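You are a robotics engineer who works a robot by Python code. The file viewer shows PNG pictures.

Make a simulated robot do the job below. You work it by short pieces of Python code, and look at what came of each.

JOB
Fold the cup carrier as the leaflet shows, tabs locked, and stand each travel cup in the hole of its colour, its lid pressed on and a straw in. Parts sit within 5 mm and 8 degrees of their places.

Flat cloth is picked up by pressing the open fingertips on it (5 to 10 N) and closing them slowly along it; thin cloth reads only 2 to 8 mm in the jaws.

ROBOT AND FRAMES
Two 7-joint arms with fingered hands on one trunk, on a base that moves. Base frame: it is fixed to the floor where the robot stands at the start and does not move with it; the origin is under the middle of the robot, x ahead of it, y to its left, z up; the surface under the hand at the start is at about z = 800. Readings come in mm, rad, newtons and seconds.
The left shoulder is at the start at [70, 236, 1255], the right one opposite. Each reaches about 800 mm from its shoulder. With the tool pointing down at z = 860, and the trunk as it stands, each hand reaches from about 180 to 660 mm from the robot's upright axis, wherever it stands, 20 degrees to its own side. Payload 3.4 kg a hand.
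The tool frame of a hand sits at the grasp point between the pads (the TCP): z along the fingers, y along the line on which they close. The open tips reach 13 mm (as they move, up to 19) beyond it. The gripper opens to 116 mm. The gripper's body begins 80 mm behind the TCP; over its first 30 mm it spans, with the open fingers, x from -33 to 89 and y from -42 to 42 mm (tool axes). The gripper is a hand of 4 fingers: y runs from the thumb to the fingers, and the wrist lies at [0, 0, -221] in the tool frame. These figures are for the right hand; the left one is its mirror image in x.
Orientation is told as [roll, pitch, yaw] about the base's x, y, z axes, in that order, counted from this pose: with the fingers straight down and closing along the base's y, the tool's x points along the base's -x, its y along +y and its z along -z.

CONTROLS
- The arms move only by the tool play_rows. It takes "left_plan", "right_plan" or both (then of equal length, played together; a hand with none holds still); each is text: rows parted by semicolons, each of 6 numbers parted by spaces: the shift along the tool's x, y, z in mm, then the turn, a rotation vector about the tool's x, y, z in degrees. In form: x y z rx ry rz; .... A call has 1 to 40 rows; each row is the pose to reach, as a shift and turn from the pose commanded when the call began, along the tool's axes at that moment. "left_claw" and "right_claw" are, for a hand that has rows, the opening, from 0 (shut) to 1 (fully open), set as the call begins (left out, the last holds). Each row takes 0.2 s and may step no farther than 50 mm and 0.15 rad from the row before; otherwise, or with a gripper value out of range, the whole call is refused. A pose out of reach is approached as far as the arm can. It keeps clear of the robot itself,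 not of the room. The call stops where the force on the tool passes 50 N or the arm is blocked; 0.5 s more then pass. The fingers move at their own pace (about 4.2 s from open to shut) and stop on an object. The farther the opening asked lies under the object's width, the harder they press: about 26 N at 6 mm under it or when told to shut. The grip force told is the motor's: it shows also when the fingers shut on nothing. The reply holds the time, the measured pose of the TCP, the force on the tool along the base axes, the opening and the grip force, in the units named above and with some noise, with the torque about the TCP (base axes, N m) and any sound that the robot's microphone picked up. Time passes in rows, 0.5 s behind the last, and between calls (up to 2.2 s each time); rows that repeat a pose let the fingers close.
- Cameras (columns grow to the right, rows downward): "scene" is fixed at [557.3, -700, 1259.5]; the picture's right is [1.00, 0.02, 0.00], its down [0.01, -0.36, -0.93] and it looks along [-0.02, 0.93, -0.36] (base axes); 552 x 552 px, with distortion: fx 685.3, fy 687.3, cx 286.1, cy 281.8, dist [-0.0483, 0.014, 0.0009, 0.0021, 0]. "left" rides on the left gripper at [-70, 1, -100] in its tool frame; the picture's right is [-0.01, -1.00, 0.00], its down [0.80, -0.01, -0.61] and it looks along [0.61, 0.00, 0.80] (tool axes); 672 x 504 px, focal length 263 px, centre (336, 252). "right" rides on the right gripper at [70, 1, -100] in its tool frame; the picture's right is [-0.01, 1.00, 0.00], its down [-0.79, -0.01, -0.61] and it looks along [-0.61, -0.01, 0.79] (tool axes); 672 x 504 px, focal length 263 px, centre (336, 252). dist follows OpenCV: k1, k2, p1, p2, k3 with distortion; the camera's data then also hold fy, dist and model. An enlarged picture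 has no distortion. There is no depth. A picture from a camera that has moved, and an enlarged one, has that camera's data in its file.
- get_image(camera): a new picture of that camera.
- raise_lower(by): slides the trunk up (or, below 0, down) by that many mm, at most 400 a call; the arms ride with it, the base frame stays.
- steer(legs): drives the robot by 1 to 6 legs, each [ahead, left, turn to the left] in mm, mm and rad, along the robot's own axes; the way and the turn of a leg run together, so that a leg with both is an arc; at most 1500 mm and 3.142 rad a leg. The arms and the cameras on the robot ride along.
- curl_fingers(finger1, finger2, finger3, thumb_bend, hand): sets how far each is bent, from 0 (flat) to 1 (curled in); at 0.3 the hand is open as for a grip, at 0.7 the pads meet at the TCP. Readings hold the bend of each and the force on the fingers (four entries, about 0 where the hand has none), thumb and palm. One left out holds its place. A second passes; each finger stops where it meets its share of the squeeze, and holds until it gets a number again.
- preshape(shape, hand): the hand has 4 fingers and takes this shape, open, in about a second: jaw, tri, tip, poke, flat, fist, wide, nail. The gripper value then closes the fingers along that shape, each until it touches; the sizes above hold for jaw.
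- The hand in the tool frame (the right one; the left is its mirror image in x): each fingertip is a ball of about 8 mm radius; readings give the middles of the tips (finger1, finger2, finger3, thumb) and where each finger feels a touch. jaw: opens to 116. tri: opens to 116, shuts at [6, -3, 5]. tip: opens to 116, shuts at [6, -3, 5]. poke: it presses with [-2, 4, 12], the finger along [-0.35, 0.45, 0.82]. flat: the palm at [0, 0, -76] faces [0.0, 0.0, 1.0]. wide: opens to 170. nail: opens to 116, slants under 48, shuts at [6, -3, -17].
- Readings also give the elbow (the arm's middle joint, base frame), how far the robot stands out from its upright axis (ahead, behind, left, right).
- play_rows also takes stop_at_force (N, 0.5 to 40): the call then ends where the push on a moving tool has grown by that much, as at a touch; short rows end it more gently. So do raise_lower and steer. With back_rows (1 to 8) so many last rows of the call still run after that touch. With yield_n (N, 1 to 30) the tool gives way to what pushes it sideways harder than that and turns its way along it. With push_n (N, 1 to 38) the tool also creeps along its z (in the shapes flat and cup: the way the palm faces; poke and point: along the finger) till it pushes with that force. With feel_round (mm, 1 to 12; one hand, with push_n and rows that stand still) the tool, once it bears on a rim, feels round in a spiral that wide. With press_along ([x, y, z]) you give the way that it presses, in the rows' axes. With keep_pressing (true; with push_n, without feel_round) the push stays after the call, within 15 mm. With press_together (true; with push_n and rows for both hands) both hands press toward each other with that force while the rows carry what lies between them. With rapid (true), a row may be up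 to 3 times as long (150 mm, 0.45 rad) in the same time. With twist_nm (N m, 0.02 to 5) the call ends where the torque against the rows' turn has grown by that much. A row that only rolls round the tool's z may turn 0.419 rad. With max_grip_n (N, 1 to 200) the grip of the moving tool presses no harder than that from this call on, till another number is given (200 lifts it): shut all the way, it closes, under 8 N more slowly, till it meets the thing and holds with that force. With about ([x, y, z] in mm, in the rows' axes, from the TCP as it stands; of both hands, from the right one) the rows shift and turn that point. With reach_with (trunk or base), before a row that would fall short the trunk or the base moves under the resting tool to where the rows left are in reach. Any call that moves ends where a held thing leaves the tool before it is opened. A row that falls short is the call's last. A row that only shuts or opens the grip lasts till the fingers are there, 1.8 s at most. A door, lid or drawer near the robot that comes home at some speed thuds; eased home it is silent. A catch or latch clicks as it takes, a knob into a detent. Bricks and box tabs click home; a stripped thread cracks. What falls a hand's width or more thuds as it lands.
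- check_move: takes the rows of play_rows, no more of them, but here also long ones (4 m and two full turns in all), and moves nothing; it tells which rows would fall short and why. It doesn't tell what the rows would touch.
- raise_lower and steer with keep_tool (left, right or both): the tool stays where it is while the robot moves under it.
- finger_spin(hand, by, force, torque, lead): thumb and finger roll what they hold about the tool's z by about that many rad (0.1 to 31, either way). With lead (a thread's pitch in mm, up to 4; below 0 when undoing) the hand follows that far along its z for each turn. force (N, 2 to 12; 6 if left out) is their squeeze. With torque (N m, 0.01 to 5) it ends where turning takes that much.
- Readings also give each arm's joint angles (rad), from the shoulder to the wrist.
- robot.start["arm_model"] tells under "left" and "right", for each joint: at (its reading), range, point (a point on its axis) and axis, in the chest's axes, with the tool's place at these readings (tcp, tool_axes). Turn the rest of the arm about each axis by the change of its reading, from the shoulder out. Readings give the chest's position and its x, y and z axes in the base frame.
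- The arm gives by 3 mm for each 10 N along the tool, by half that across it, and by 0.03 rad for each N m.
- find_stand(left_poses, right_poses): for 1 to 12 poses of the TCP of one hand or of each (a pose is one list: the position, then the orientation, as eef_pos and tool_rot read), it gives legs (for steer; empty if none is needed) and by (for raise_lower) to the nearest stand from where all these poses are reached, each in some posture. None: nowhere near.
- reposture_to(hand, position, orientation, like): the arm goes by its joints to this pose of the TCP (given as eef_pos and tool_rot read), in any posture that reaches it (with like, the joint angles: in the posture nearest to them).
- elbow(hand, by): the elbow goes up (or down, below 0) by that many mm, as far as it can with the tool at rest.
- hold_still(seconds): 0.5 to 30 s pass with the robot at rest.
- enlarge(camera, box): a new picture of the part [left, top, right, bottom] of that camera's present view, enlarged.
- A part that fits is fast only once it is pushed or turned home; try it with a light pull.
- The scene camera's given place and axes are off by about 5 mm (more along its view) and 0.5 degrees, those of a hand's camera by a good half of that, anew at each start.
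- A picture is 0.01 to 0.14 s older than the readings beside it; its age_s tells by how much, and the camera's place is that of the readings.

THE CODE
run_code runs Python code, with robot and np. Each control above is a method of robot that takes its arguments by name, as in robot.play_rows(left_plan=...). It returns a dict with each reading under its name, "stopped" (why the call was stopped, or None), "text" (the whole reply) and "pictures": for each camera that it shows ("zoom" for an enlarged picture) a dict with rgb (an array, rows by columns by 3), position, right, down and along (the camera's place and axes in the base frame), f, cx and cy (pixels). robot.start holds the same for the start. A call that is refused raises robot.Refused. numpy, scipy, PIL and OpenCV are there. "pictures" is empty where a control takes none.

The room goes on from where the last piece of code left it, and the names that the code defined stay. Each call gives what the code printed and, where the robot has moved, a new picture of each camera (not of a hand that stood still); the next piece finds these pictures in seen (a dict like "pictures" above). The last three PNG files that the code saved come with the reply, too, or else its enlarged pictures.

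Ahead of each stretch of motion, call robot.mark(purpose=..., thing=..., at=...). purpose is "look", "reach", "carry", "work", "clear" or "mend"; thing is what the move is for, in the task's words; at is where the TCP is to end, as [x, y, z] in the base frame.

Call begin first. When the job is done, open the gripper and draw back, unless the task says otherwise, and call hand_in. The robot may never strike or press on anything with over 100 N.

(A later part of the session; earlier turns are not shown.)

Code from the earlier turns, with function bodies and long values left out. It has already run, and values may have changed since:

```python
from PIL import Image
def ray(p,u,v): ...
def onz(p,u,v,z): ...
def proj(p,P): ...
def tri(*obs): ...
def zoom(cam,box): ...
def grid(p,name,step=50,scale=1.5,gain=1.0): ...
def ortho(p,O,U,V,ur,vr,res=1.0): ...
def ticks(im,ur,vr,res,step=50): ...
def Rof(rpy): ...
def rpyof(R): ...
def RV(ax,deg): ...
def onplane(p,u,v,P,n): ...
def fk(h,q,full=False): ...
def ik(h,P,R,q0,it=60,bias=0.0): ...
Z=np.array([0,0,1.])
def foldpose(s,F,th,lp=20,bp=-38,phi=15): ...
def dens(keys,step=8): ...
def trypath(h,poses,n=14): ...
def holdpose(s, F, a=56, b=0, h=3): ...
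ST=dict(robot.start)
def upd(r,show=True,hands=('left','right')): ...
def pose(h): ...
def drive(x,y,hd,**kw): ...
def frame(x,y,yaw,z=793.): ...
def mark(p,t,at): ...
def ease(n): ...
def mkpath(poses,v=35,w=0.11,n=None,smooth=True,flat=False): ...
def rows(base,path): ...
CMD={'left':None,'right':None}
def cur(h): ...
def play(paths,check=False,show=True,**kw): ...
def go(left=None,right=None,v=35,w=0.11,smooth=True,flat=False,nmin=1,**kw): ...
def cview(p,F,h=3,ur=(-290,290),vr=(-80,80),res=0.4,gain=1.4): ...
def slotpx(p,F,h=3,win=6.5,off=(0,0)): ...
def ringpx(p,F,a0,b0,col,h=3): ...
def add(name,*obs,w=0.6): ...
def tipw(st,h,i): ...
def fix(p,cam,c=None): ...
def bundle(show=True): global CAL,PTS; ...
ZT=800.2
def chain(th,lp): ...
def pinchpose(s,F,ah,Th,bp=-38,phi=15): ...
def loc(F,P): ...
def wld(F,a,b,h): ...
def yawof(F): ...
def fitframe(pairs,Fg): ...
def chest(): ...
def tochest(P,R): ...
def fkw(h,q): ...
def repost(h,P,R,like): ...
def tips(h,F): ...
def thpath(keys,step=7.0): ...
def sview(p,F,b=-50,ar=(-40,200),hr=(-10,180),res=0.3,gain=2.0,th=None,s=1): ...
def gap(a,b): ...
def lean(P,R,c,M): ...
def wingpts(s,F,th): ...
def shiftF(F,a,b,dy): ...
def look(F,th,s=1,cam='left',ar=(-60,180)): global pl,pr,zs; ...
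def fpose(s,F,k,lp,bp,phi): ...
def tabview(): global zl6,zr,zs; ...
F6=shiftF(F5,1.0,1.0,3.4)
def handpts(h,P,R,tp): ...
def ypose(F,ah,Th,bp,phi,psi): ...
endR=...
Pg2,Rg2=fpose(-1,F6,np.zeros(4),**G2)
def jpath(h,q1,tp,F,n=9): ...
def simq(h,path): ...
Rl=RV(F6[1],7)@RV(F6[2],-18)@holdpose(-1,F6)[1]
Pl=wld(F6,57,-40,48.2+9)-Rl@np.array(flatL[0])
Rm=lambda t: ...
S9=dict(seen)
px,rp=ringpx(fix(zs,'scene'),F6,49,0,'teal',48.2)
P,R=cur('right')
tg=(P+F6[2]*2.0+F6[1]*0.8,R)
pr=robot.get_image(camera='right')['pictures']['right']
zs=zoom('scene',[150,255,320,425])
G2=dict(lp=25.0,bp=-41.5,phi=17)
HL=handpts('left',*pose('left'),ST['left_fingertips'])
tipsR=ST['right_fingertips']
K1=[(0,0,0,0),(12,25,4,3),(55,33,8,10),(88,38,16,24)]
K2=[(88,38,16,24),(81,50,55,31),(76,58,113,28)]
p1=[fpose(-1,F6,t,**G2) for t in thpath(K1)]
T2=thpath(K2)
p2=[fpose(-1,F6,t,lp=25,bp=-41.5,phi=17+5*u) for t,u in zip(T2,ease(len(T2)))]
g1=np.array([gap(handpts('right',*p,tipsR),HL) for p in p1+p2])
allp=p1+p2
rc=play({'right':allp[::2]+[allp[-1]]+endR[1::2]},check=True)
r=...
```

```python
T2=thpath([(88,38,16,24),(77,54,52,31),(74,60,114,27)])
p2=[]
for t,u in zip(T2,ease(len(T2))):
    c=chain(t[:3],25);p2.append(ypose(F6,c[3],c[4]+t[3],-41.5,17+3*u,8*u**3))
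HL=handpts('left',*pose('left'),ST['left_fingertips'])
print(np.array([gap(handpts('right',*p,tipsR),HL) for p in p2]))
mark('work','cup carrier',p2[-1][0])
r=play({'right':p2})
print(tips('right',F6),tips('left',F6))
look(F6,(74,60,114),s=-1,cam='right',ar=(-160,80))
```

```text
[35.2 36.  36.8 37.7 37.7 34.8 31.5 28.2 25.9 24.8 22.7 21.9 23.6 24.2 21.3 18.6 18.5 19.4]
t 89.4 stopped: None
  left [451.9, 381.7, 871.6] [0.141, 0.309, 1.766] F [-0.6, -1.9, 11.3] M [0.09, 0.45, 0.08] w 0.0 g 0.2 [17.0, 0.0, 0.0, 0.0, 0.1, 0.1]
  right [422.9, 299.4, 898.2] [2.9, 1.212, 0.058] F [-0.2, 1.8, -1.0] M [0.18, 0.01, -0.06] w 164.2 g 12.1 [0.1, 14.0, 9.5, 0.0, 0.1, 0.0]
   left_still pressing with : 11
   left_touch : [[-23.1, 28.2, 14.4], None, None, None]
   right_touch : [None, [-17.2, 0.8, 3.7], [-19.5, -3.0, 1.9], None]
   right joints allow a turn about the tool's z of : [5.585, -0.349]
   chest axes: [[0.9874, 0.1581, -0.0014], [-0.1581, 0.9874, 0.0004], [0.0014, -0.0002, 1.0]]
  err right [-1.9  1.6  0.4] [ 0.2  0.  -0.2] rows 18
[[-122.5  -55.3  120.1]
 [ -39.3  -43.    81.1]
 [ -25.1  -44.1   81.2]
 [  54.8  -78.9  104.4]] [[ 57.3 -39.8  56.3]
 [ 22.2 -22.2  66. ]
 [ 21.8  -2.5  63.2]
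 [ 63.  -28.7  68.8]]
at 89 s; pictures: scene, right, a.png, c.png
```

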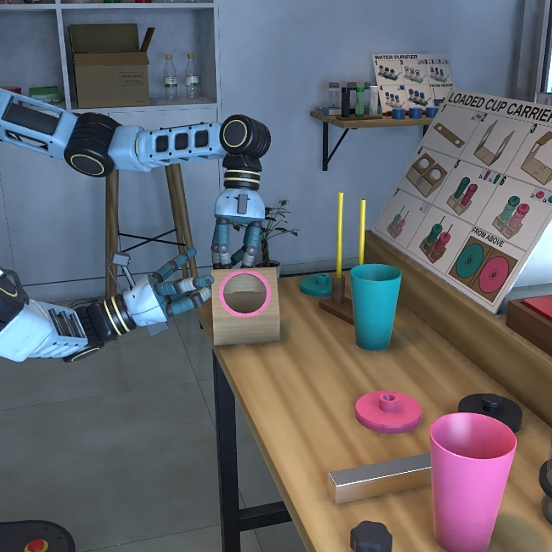

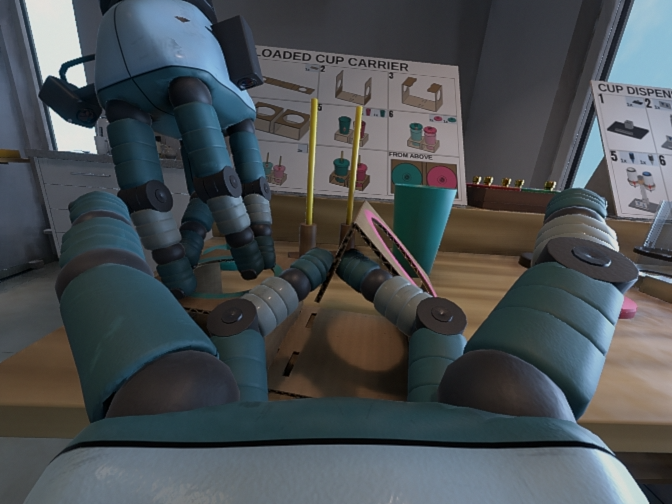

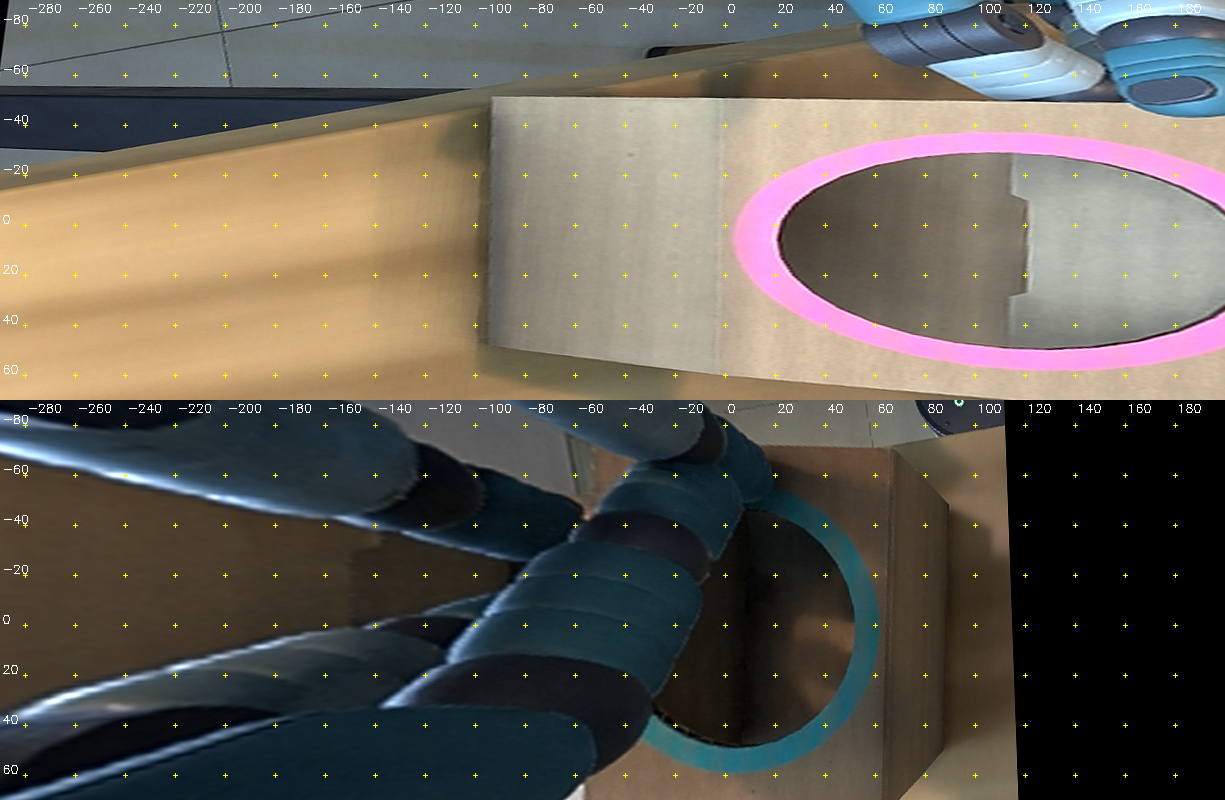

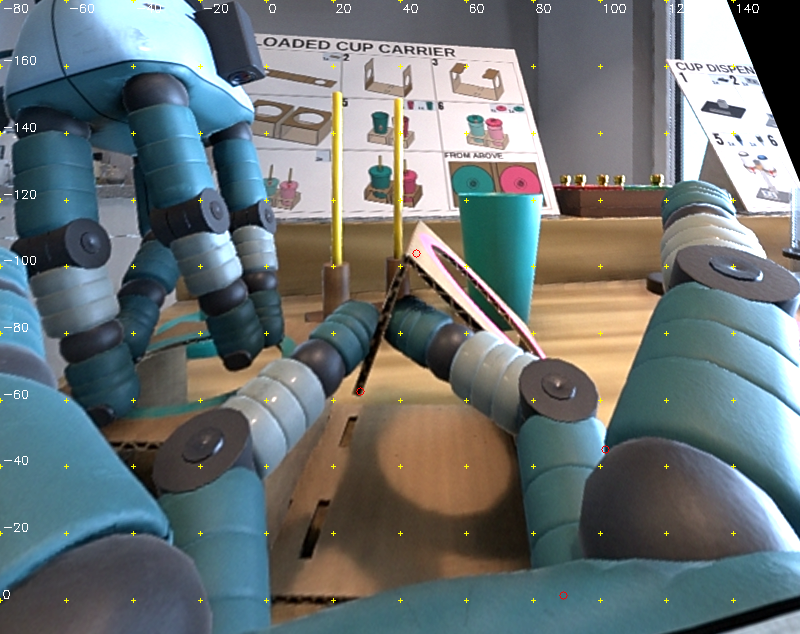

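```python
zr5=zoom('right',[236,290,396,410]);p=fix(zr5,'right')
Image.fromarray(cview(p,F6,h=2.6,ur=(-60,40),vr=(-60,60),res=0.15,gain=2.2)).save('a.png')
F7=shiftF(F6,-0.5,-1.0,0)
PB=wingpts(-1,F7,(87,93,87));TB=wingpts(1,F7,(88.5,91.5,88.5))
for psi in (16,22,28):
  for Th in (270,274):
    for phi in (3,10):
        l=handpts('right',*ypose(F7,(8.5,21.5),Th,-42,phi,psi),tipsR)
        f=lambda i:(l[0][14*i:14*i+14],l[1][14*i:14*i+14])
        print(psi,Th,phi,'idle in/pink %.1f outer/teal %.1f idle out/teal %.1f'%(gap(f(0),PB),gap(f(2),TB),gap(f(3),TB)),'low %.1f'%((l[0][:56,2]-l[1][:56]).min()-ZT),loc(F7,f(1)[0][1]),loc(F7,f(2)[0][1]))
```

```text
16 270 3 idle in/pink 1.6 outer/teal -2.3 idle out/teal 22.7 low 5.8 [-57.  -65.8  18.7] [ 19.3 -87.5  18.9]
16 270 10 idle in/pink -1.3 outer/teal -2.6 idle out/teal 25.9 low -4.3 [-56.9 -65.2  14.3] [ 19.5 -86.9  14.5]
16 274 3 idle in/pink 6.9 outer/teal -2.5 idle out/teal 21.5 low 4.2 [-57.1 -65.8  21.5] [ 19.  -87.4  16.2]
16 274 10 idle in/pink 3.4 outer/teal -2.7 idle out/teal 25.6 low -5.8 [-57.2 -65.1  17.1] [ 18.9 -86.8  11.8]
22 270 3 idle in/pink 0.7 outer/teal -1.2 idle out/teal 30.4 low 5.8 [-59.2 -60.6  18.7] [ 14.4 -90.1  18.9]
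22 270 10 idle in/pink -2.9 outer/teal -1.5 idle out/teal 33.8 low -4.3 [-59.  -60.1  14.3] [ 14.6 -89.6  14.5]
22 274 3 idle in/pink 5.9 outer/teal -1.3 idle out/teal 30.1 low 4.2 [-59.3 -60.6  21.5] [ 14.1 -90.   16.2]
22 274 10 idle in/pink 1.6 outer/teal -1.6 idle out/teal 33.8 low -5.8 [-59.4 -59.9  17.1] [ 14.1 -89.4  11.8]
28 270 3 idle in/pink -0.1 outer/teal 0.1 idle out/teal 38.3 low 5.8 [-60.9 -55.2  18.7] [  9.2 -92.3  18.9]
28 270 10 idle in/pink -4.1 outer/teal -0.2 idle out/teal 41.5 low -4.3 [-60.6 -54.7  14.3] [  9.5 -91.8  14.5]
28 274 3 idle in/pink 4.8 outer/teal -0.0 idle out/teal 38.2 low 4.2 [-61.  -55.2  21.5] [  9.  -92.1  16.2]
28 274 10 idle in/pink -0.1 outer/teal -0.3 idle out/teal 42.0 low -5.8 [-61.  -54.5  17.1] [  9.  -91.5  11.8]
at 89 s; pictures: a.png
```

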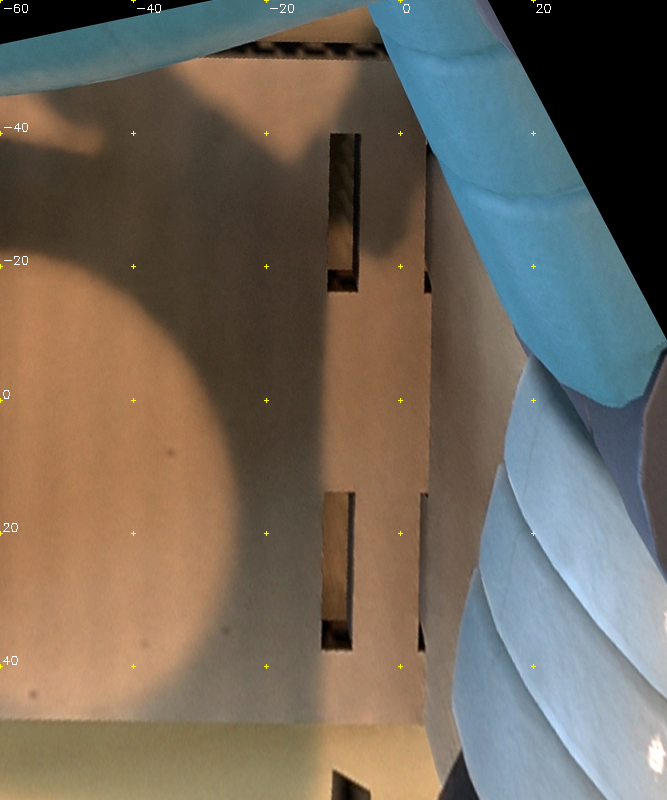

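```python
F7=shiftF(F6,-1.65,-1.3,1.05)
W=[ypose(F7,(22,66),276,-41,13,14),ypose(F7,(13,48),275,-41,5,21),ypose(F7,(9.0,29.5),274,-41,2,22)]
path=mkpath([cur('right')]+W,v=6,w=0.06)
print(np.array([gap(handpts('right',*p,tipsR),HL) for p in path]))
mark('work','cup carrier',path[-1][0])
r=play({'right':path})
print(tips('right',F7),tips('left',F7))
def tabview2():
    global zr6
    zr6=zoom('right',[226,195,406,345])
    Image.fromarray(np.clip(zr6['rgb']*2.0,0,255).astype(np.uint8)).save('d.png')
    Image.fromarray(sview(fix(zr6,'right'),F7,ar=(-45,25),hr=(-5,70),res=0.1)).save('c.png')
    Image.fromarray(zoom('scene',[190,255,290,355])['rgb']).save('e.png')
tabview2()
```

```text
[19.9 21.1 23.6 26.7 28.4 28.8 30.8 33.4 35.  35.7]
t 92.0 stopped: None
  left [451.9, 381.7, 871.4] [0.141, 0.308, 1.766] F [-1.9, -0.3, 10.6] M [0.1, 0.45, 0.0] w 0.0 g 0.1 [17.0, 0.0, 0.1, 0.0, 0.0, 0.1]
  right [425.5, 321.0, 849.5] [2.04, 1.485, -0.554] F [1.0, -0.1, 0.1] M [0.02, -0.06, -0.07] w 164.2 g 9.0 [0.0, 9.6, 8.4, 0.0, 0.1, 0.0]
   left_still pressing with : 11
   left_touch : [[-22.7, 28.3, 13.2], None, None, None]
   right_touch : [None, [-16.8, 1.9, 4.3], [-19.8, -5.2, 2.1], None]
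   right joints allow a turn about the tool's z of : [5.76, -0.698]
   chest axes: [[0.9874, 0.158, -0.0017], [-0.158, 0.9874, 0.0008], [0.0018, -0.0006, 1.0]]
  err right [-0.6 -1.   1. ] [-0.2 -0.4 -0.2] rows 10
[[-95.1 -22.2  74.6]
 [-15.5 -40.3  30.6]
 [ -0.7 -43.7  29.7]
 [ 71.3 -87.9  60. ]] [[ 59.7 -37.4  56.1]
 [ 24.2 -20.4  65.7]
 [ 23.5  -0.7  63. ]
 [ 64.7 -28.3  69.4]]
at 92 s; pictures: scene, right, d.png, c.png, e.png
```

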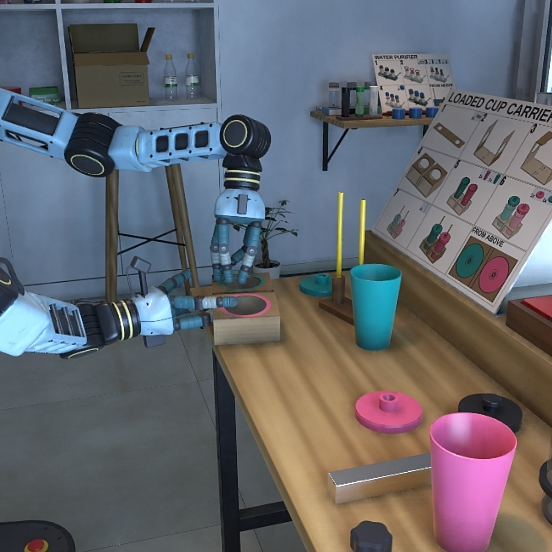

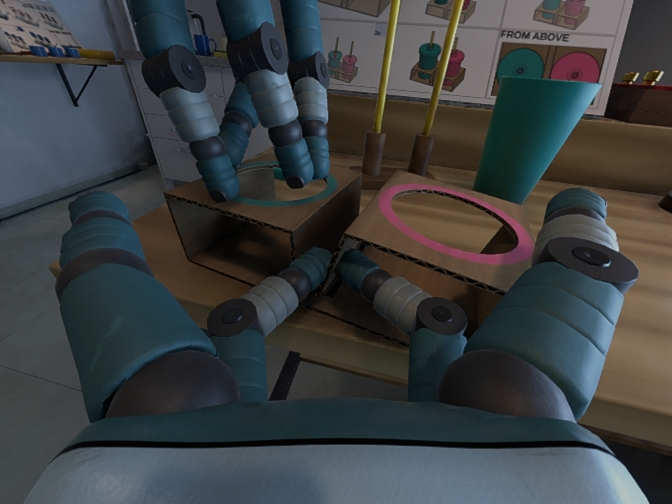

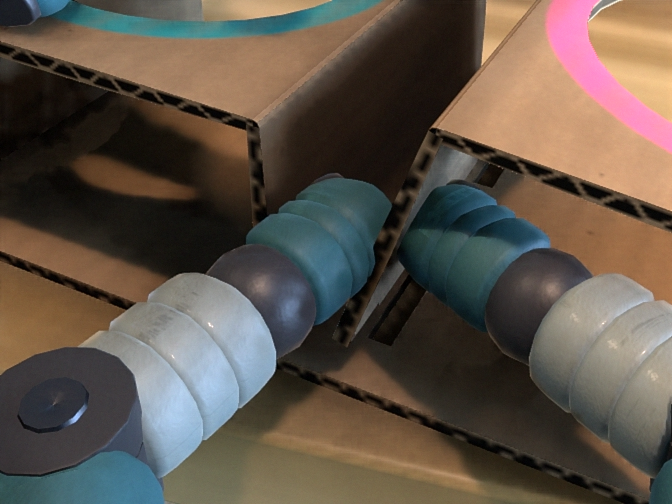

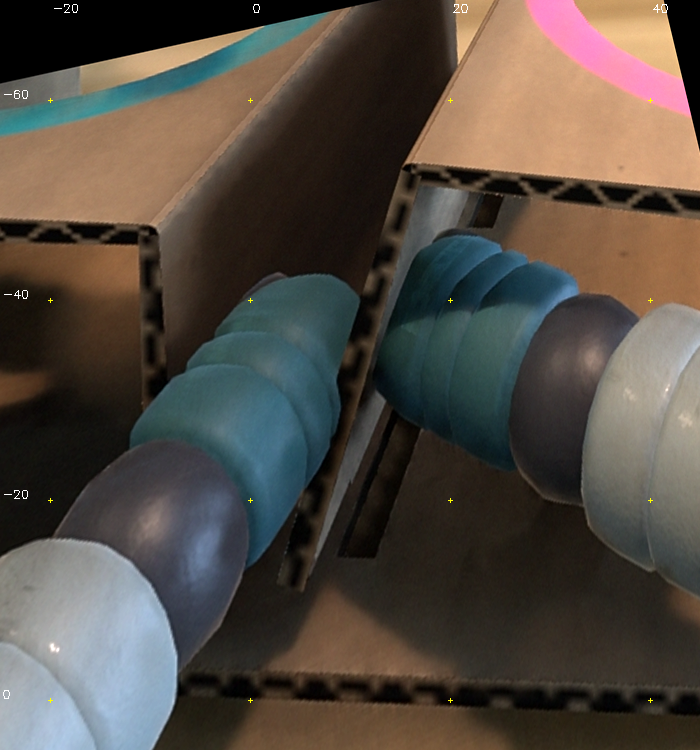

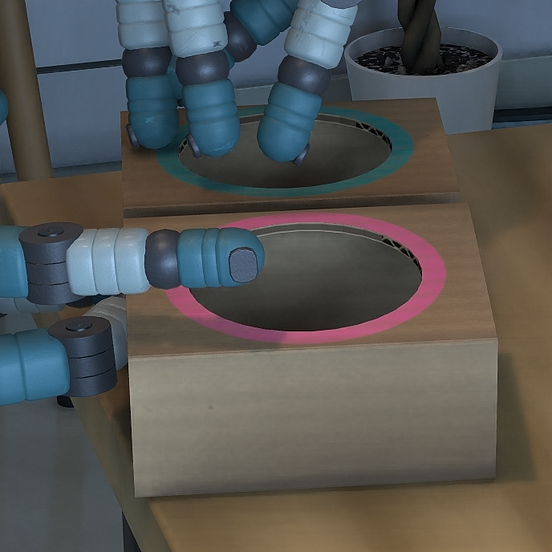

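```python
p=fix(zr6,'right');print(loc(F7,onz(p,381,341,ZT+2.6)),loc(F7,onz(p,350,385,ZT+2.6)))
tg=ypose(F7,(10.6,25.5),283,-41,1,21)
mark('work','cup carrier',tg[0])
r=go(right=[tg],v=1.6,w=0.04)
print(tips('right',F7));tabview2()
```

```text
[ -6.7 -38.6   2.6] [ -6.1 -49.9   2.6]
t 93.5 stopped: None
  left [452.2, 381.9, 871.3] [0.139, 0.308, 1.764] F [0.0, 0.4, 10.8] M [0.11, 0.38, 0.03] w 0.0 g 0.0 [16.4, 0.0, 0.0, 0.1, 0.0, 0.0]
  right [424.2, 320.8, 844.9] [1.663, 1.339, -0.95] F [0.8, -1.2, 0.8] M [0.04, -0.04, -0.08] w 164.2 g 9.7 [0.1, 10.5, 8.9, 0.1, 0.0, 0.0]
   left_still pressing with : 11
   left_touch : [[-21.8, 28.5, 13.1], None, None, None]
   right_touch : [None, [-15.9, 2.8, 4.3], [-20.6, -4.9, 2.5], None]
   right joints allow a turn about the tool's z of : [6.109, -0.524]
   chest axes: [[0.9874, 0.158, -0.0018], [-0.158, 0.9874, 0.0008], [0.0019, -0.0005, 1.0]]
  err right [-1.  -2.4  0.7] [-0.1 -0.3 -0.3] rows 4
[[-90.7 -26.6  83.4]
 [-18.4 -41.   27.3]
 [ -3.8 -44.1  24.1]
 [ 72.8 -87.5  41.4]]
at 93 s; pictures: scene, right, d.png, c.png, e.png
```

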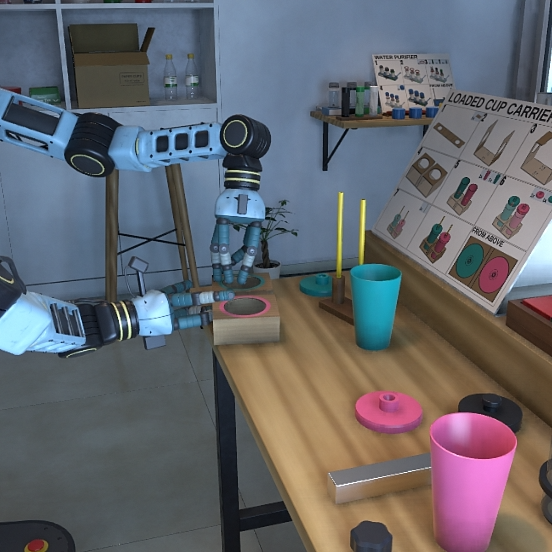

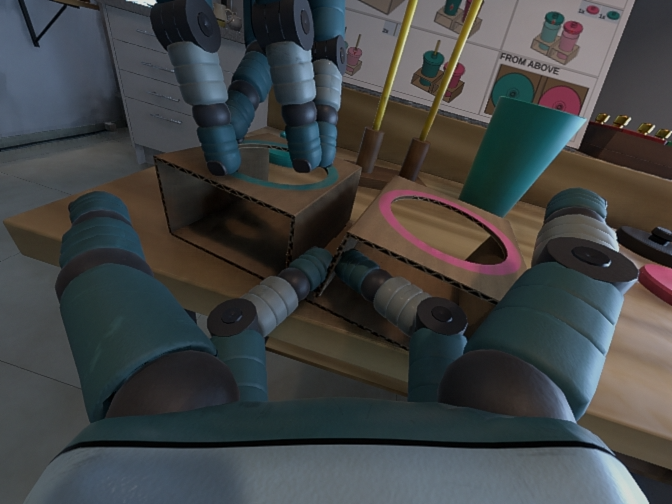

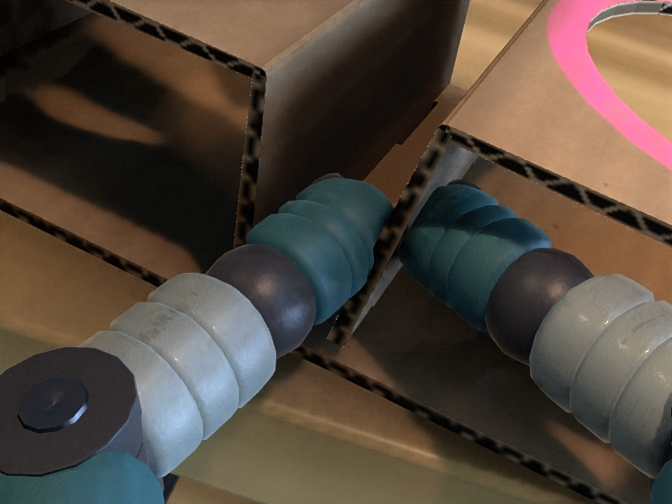

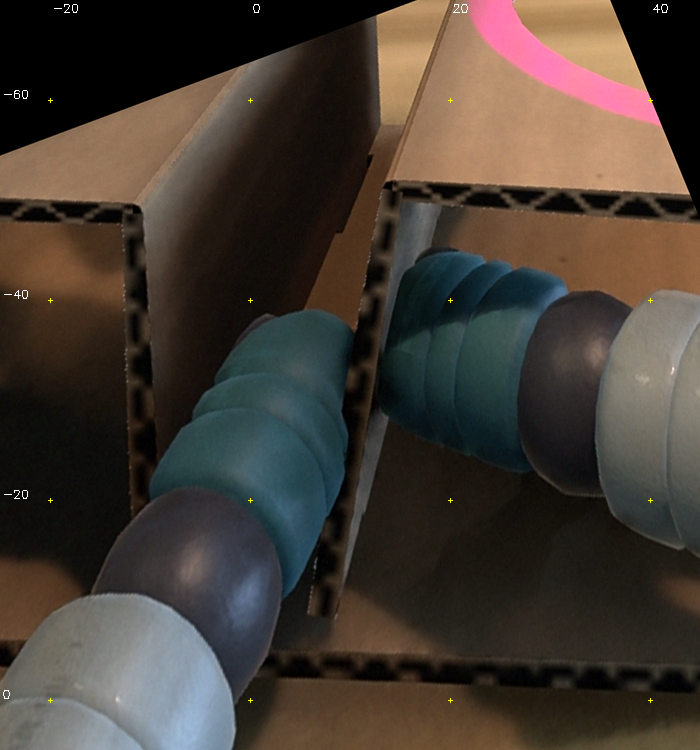

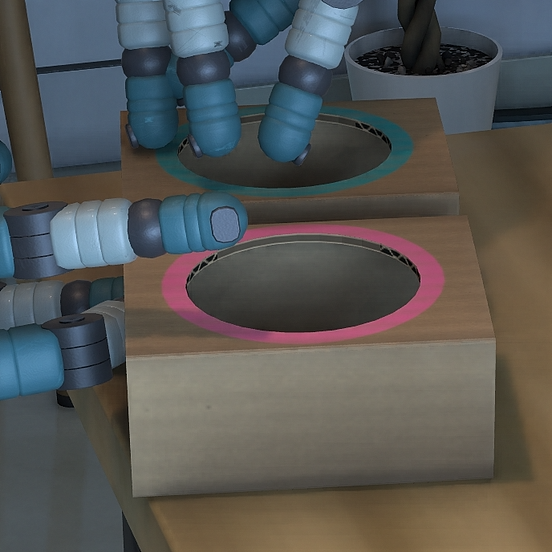

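```python
W=[ypose(F7,(9.9,24.6),283,-41,0.5,21),ypose(F7,(9.4,18.8),283,-41,0,21)]
mark('work','cup carrier tabs',W[-1][0])
r=go(right=W,v=1.1,flat=True,stop_at_force=9)
print(tips('right',F7));tabview2()
```

```text
t 95.5 stopped: None
  left [451.5, 382.1, 871.7] [0.139, 0.308, 1.764] F [-0.8, -0.6, 10.7] M [0.09, 0.39, 0.03] w 0.0 g 0.1 [17.1, 0.1, 0.0, 0.0, 0.0, 0.0]
  right [423.1, 322.3, 841.7] [1.613, 1.339, -0.997] F [1.1, -1.8, 7.2] M [0.0, -0.07, -0.09] w 164.2 g 8.6 [0.1, 9.3, 8.8, 0.0, 0.0, 0.1]
   left_still pressing with : 11
   left_touch : [[-22.1, 28.1, 13.7], None, None, None]
   right_touch : [None, [-17.3, 2.4, 3.4], [-20.7, -4.6, 2.5], None]
   right joints allow a turn about the tool's z of : [6.109, -0.524]
   heard : click, click
   heard: click, click
  err right [-2.1 -2.2  4.2] [ 0.  -0.6 -0. ] rows 7
[[-88.9 -26.9  80.3]
 [-18.3 -41.5  24.3]
 [ -2.2 -45.1  20.8]
 [ 74.4 -88.5  38.3]]
at 96 s; pictures: scene, right, d.png, c.png, e.png
```

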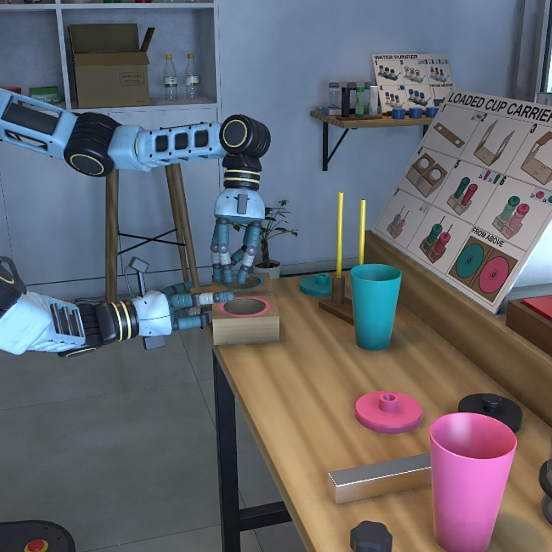

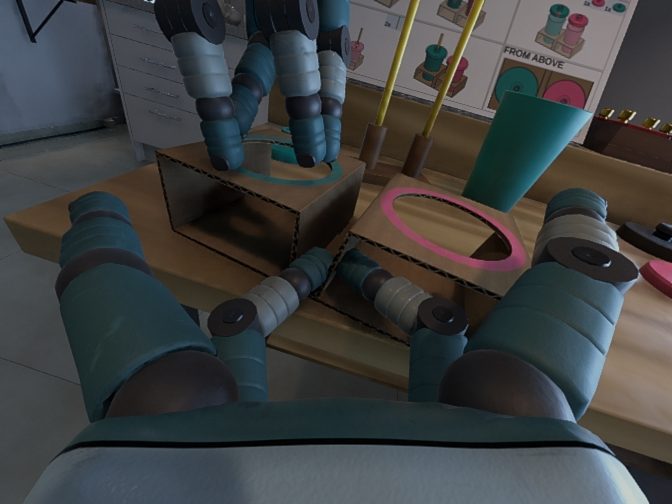

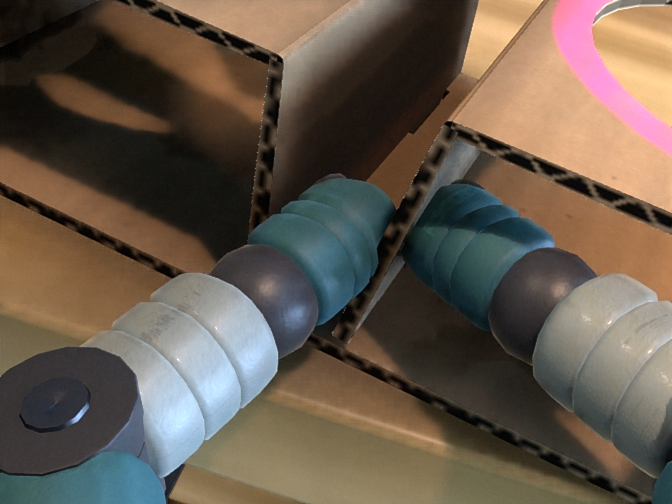

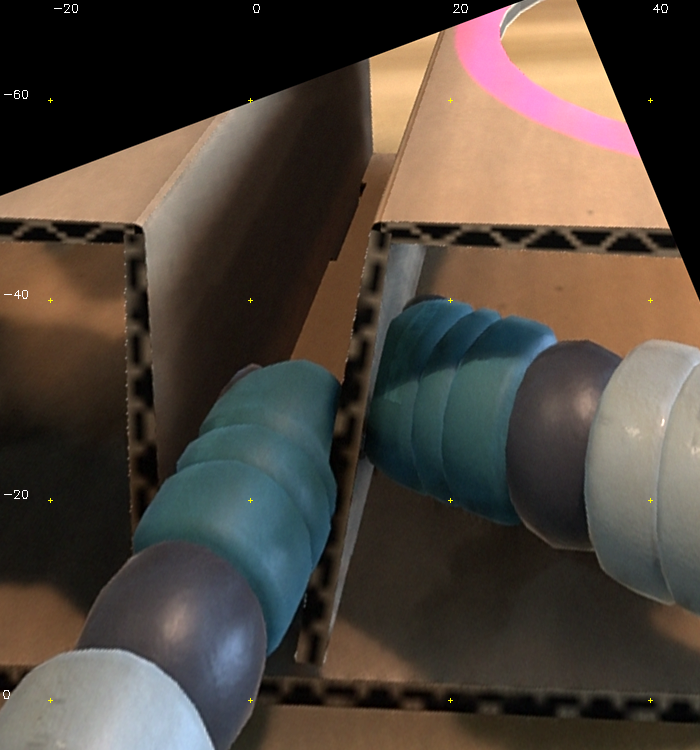

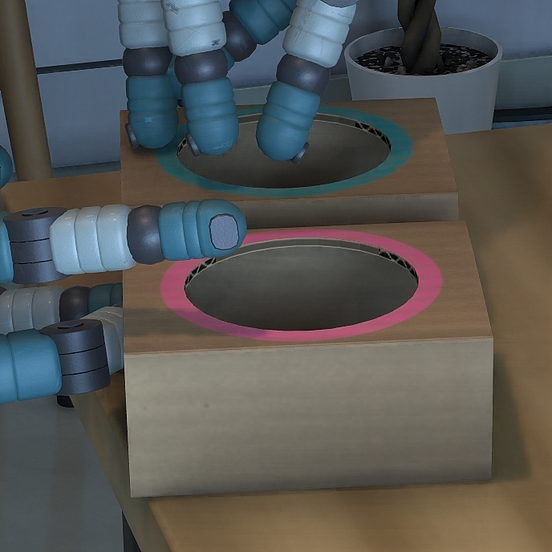

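```python
tg=ypose(F7,(6.0,18.6),283,-40,0,21)
mark('work','cup carrier tabs',tg[0])
r=go(right=[tg],v=1.0,flat=True)
print(tips('right',F7));tabview2()
```

```text
t 97.0 stopped: None
  left [451.4, 382.1, 871.6] [0.137, 0.305, 1.761] F [-0.8, 1.3, 10.2] M [0.12, 0.37, -0.02] w 0.0 g 0.1 [17.5, 0.0, 0.0, 0.0, 0.0, 0.0]
  right [422.9, 325.9, 839.7] [1.601, 1.34, -1.013] F [0.0, -5.8, 6.6] M [-0.06, -0.04, -0.09] w 164.2 g 10.3 [0.0, 12.8, 7.7, 0.0, 0.0, 0.0]
   left_still pressing with : 11
   left_touch : [[-22.0, 27.5, 12.4], None, None, None]
   right_touch : [None, [-17.3, 3.4, 4.4], [-20.8, -2.8, 1.4], None]
   right joints allow a turn about the tool's z of : [6.109, -0.524]
   chest axes: [[0.9875, 0.1578, -0.0004], [-0.1578, 0.9875, 0.0013], [0.0006, -0.0012, 1.0]]
  err right [-2.8 -2.1  2.4] [ 0.  -0.5 -0.3] rows 4
[[-85.4 -26.8  78.3]
 [-14.7 -41.2  22.3]
 [  0.3 -45.1  19.6]
 [ 78.2 -87.8  36.4]]
at 97 s; pictures: scene, d.png, c.png, e.png
```

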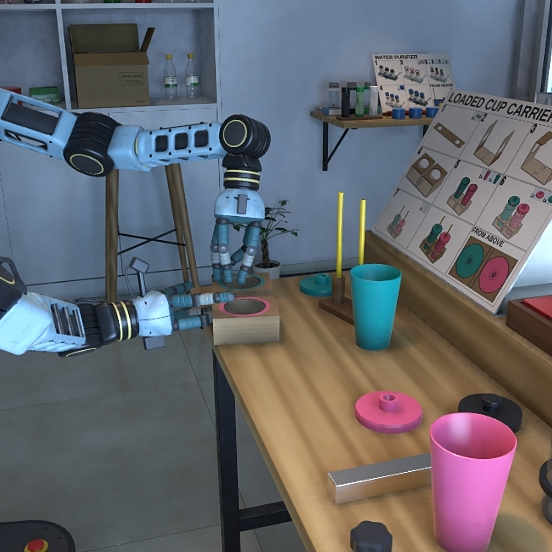

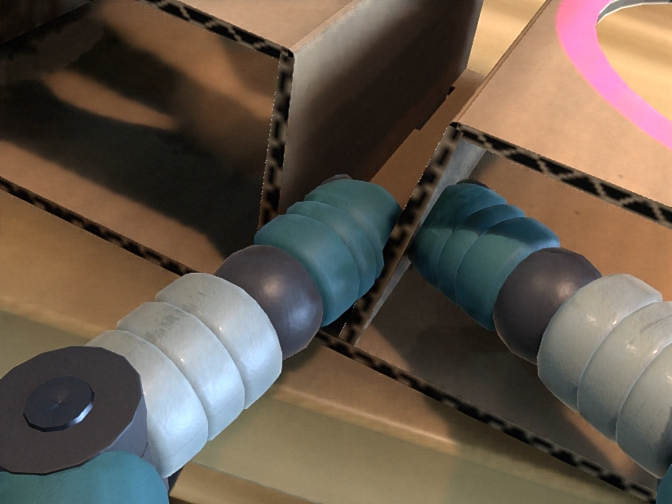

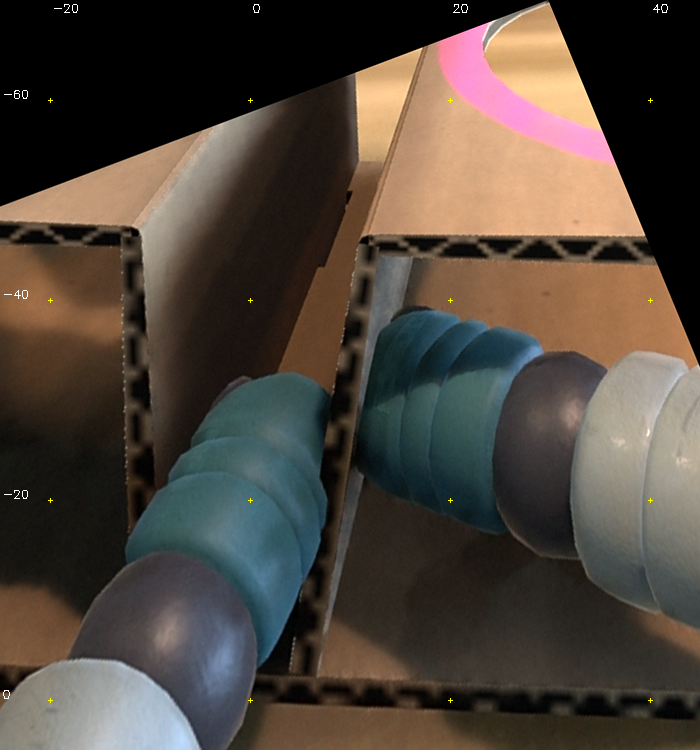

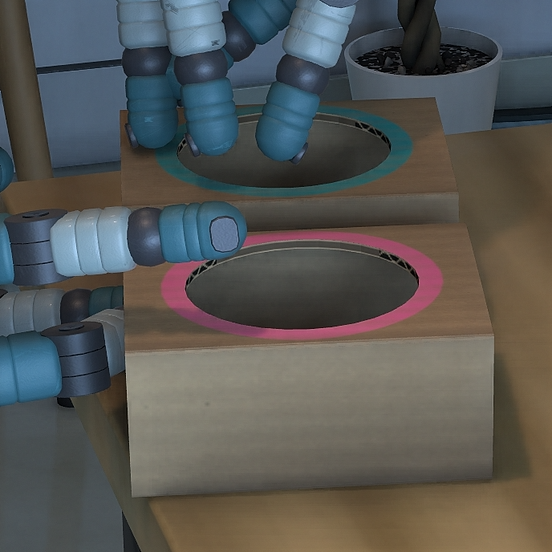

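```python
tg=ypose(F7,(2.5,19.2),283,-40,0,24)
mark('work','cup carrier',tg[0])
r=go(right=[tg],v=1.0,flat=True,stop_at_force=7)
print(tips('right',F7));tabview2()
```

```text
t 98.4 stopped: None
  left [452.3, 381.8, 871.8] [0.136, 0.304, 1.759] F [-0.1, 4.0, 11.4] M [0.2, 0.35, -0.13] w 0.0 g 0.1 [17.8, 0.0, 0.1, 0.0, 0.1, 0.0]
  right [424.0, 328.0, 839.1] [1.602, 1.337, -0.962] F [0.0, -9.8, 9.0] M [-0.14, -0.06, -0.15] w 164.2 g 10.9 [0.1, 14.8, 7.0, 0.0, 0.1, 0.0]
   left_still pressing with : 11
   left_touch : [[-21.1, 28.4, 12.8], None, None, None]
   right_touch : [None, [-16.4, 5.7, 5.7], [-20.6, -2.4, 0.9], None]
   right joints allow a turn about the tool's z of : [6.109, -0.524]
   chest axes: [[0.9875, 0.1579, -0.0004], [-0.1579, 0.9875, 0.0015], [0.0006, -0.0014, 1.0]]
  err right [-1.  -3.2  1.2] [-0.1 -0.6 -0.4] rows 4
[[-82.2 -21.4  77.9]
 [-13.4 -37.2  21.9]
 [  0.9 -43.9  18.9]
 [ 77.9 -90.4  35.5]]
at 98 s; pictures: scene, d.png, c.png, e.png
```

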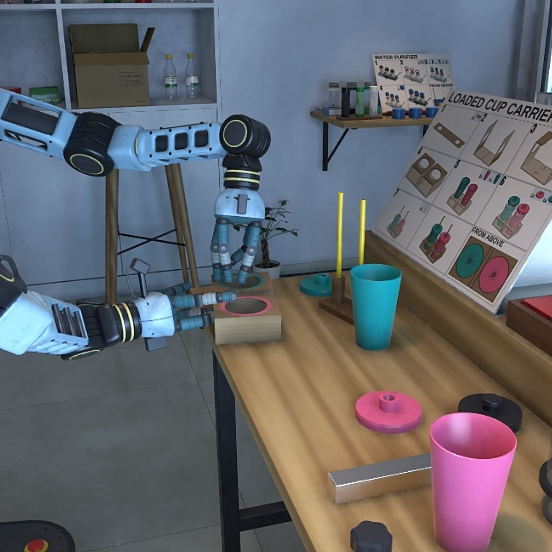

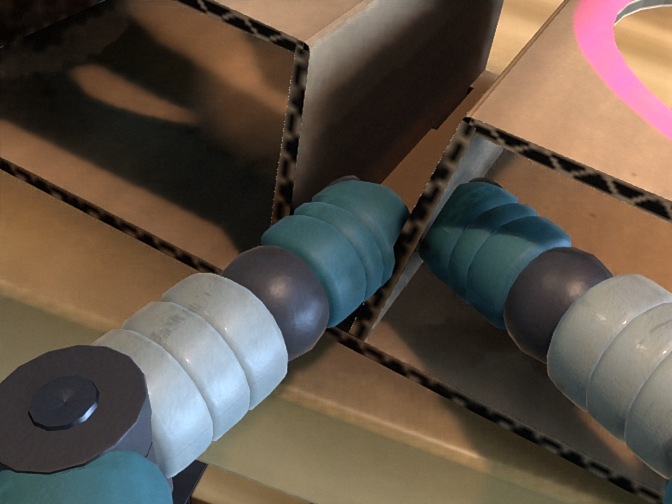

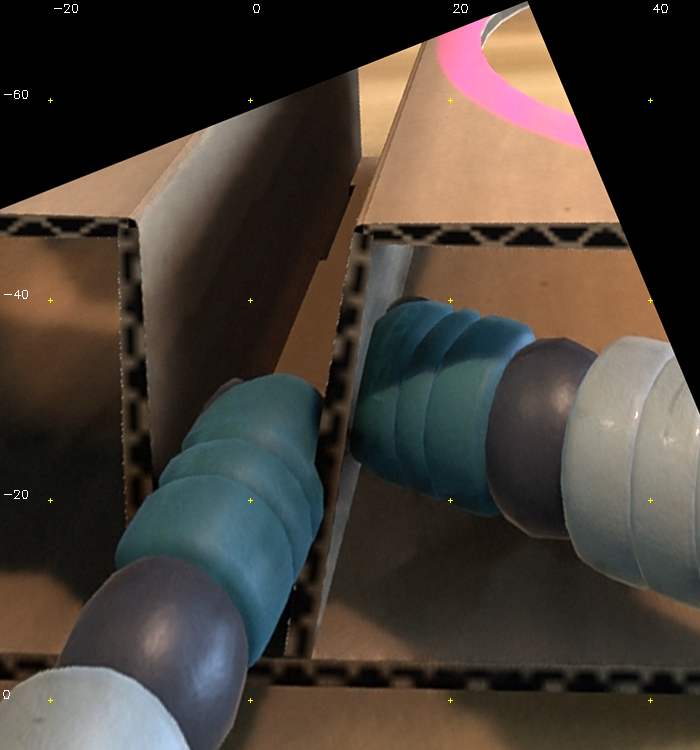

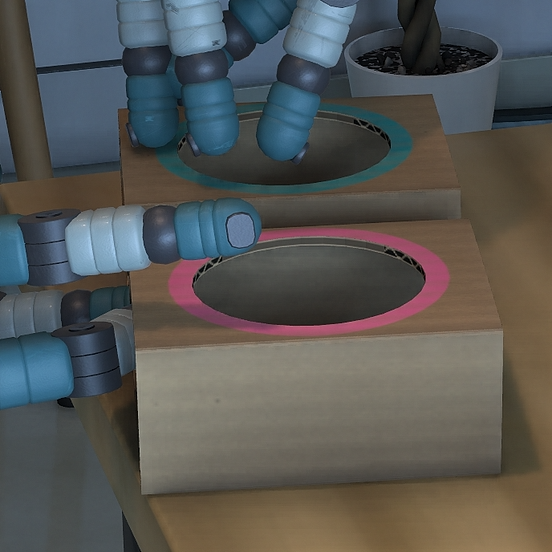

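```python
tg=ypose(F7,(9.5,22.3),283,-39.5,0,21)
mark('mend','cup carrier tabs',tg[0])
r=go(right=[tg],v=2.0,flat=True)
P,R=pose('left');CMD['left']=None
r=play({'left':[(P,R)]*5},push_n=24,keep_pressing=True,press_along=list(R.T@(-Z)))
tg=ypose(F7,(9.5,29),283,-39.5,0,21)
mark('mend','cup carrier tabs',tg[0])
r=go(right=[tg],v=1.2,flat=True)
print(tips('right',F7),tips('left',F7));tabview2()
```

```text
t 99.9 stopped: None
  left [452.6, 382.0, 872.0] [0.139, 0.307, 1.763] F [-0.5, -0.1, 10.2] M [0.13, 0.4, 0.04] w 0.0 g 0.0 [14.5, 0.0, 0.0, 0.0, 0.1, 0.0]
  right [425.6, 325.1, 841.6] [1.579, 1.341, -1.03] F [0.7, 1.4, -1.5] M [0.08, 0.02, -0.03] w 164.2 g 8.0 [0.1, 6.8, 8.5, 0.1, 0.1, 0.0]
   left_still pressing with : 11
   left_touch : [[-22.5, 27.8, 15.0], None, None, None]
   right_touch : [None, [-17.2, 1.0, 4.3], [-20.8, -5.4, 1.9], None]
   right joints allow a turn about the tool's z of : [6.109, -0.524]
   chest axes: [[0.9874, 0.1582, -0.0017], [-0.1582, 0.9874, 0.0], [0.0017, 0.0002, 1.0]]
  err right [-1.1  0.4  0.6] [-0.1 -0.2  0. ] rows 4
t 101.5 stopped: None
  left [452.2, 381.5, 871.6] [0.147, 0.304, 1.765] F [0.3, 1.6, 23.4] M [0.26, 0.89, -0.04] w 0.0 g 0.1 [28.1, 0.0, 0.0, 0.0, 0.0, 0.0]
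  right [425.7, 324.9, 841.3] [1.586, 1.342, -1.023] F [0.3, 1.4, 0.7] M [0.07, -0.02, -0.06] w 164.2 g 7.5 [0.0, 7.5, 8.7, 0.0, 0.0, 0.1]
   left_mean force : [1.15, 0.58, 20.79]
   left_still pressing with : 24
   left_touch : [[-23.1, 29.1, 17.8], None, None, None]
   right_mean force : [-0.35, 1.66, -0.54]
   right_touch : [None, [-17.1, 1.8, 3.8], [-20.9, -5.0, 2.8], None]
   left joints allow a turn about the tool's z of : [0.349, -5.76]
   chest axes: [[0.9874, 0.158, -0.0004], [-0.158, 0.9874, 0.0002], [0.0004, -0.0002, 1.0]]
  err left [-0.4 -0.5 -0.4] [ 0.1  0.5 -0. ] rows 5
t 103.4 stopped: None
  left [452.3, 381.3, 871.5] [0.146, 0.303, 1.763] F [1.4, 2.1, 23.7] M [0.27, 0.81, -0.08] w 0.0 g 0.2 [28.3, 0.0, 0.0, 0.0, 0.1, 0.0]
  right [424.8, 324.7, 847.4] [1.585, 1.342, -1.025] F [-0.2, -0.4, 0.5] M [0.07, 0.0, -0.02] w 164.2 g 9.0 [0.0, 9.7, 8.2, 0.0, 0.0, 0.0]
   left_still pressing with : 24
   left_touch : [[-22.0, 30.0, 18.2], None, None, None]
   right_touch : [None, [-16.2, 2.0, 3.8], [-20.8, -5.0, 2.2], None]
   right joints allow a turn about the tool's z of : [6.109, -0.524]
   chest axes: [[0.9874, 0.158, -0.0004], [-0.158, 0.9874, 0.0006], [0.0004, -0.0005, 1.0]]
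  err right [-1.9  0.  -0.3] [ 0.  -0.2 -0. ] rows 6
[[-86.8 -24.7  85.9]
 [-15.1 -40.4  30.8]
 [  0.6 -43.6  26.1]
 [ 76.5 -86.4  44.3]] [[ 59.9 -38.4  55.6]
 [ 23.8 -20.2  65.8]
 [ 23.   -0.5  63. ]
 [ 64.3 -26.8  69.6]]
at 103 s; pictures: scene, right, d.png, c.png, e.png
```

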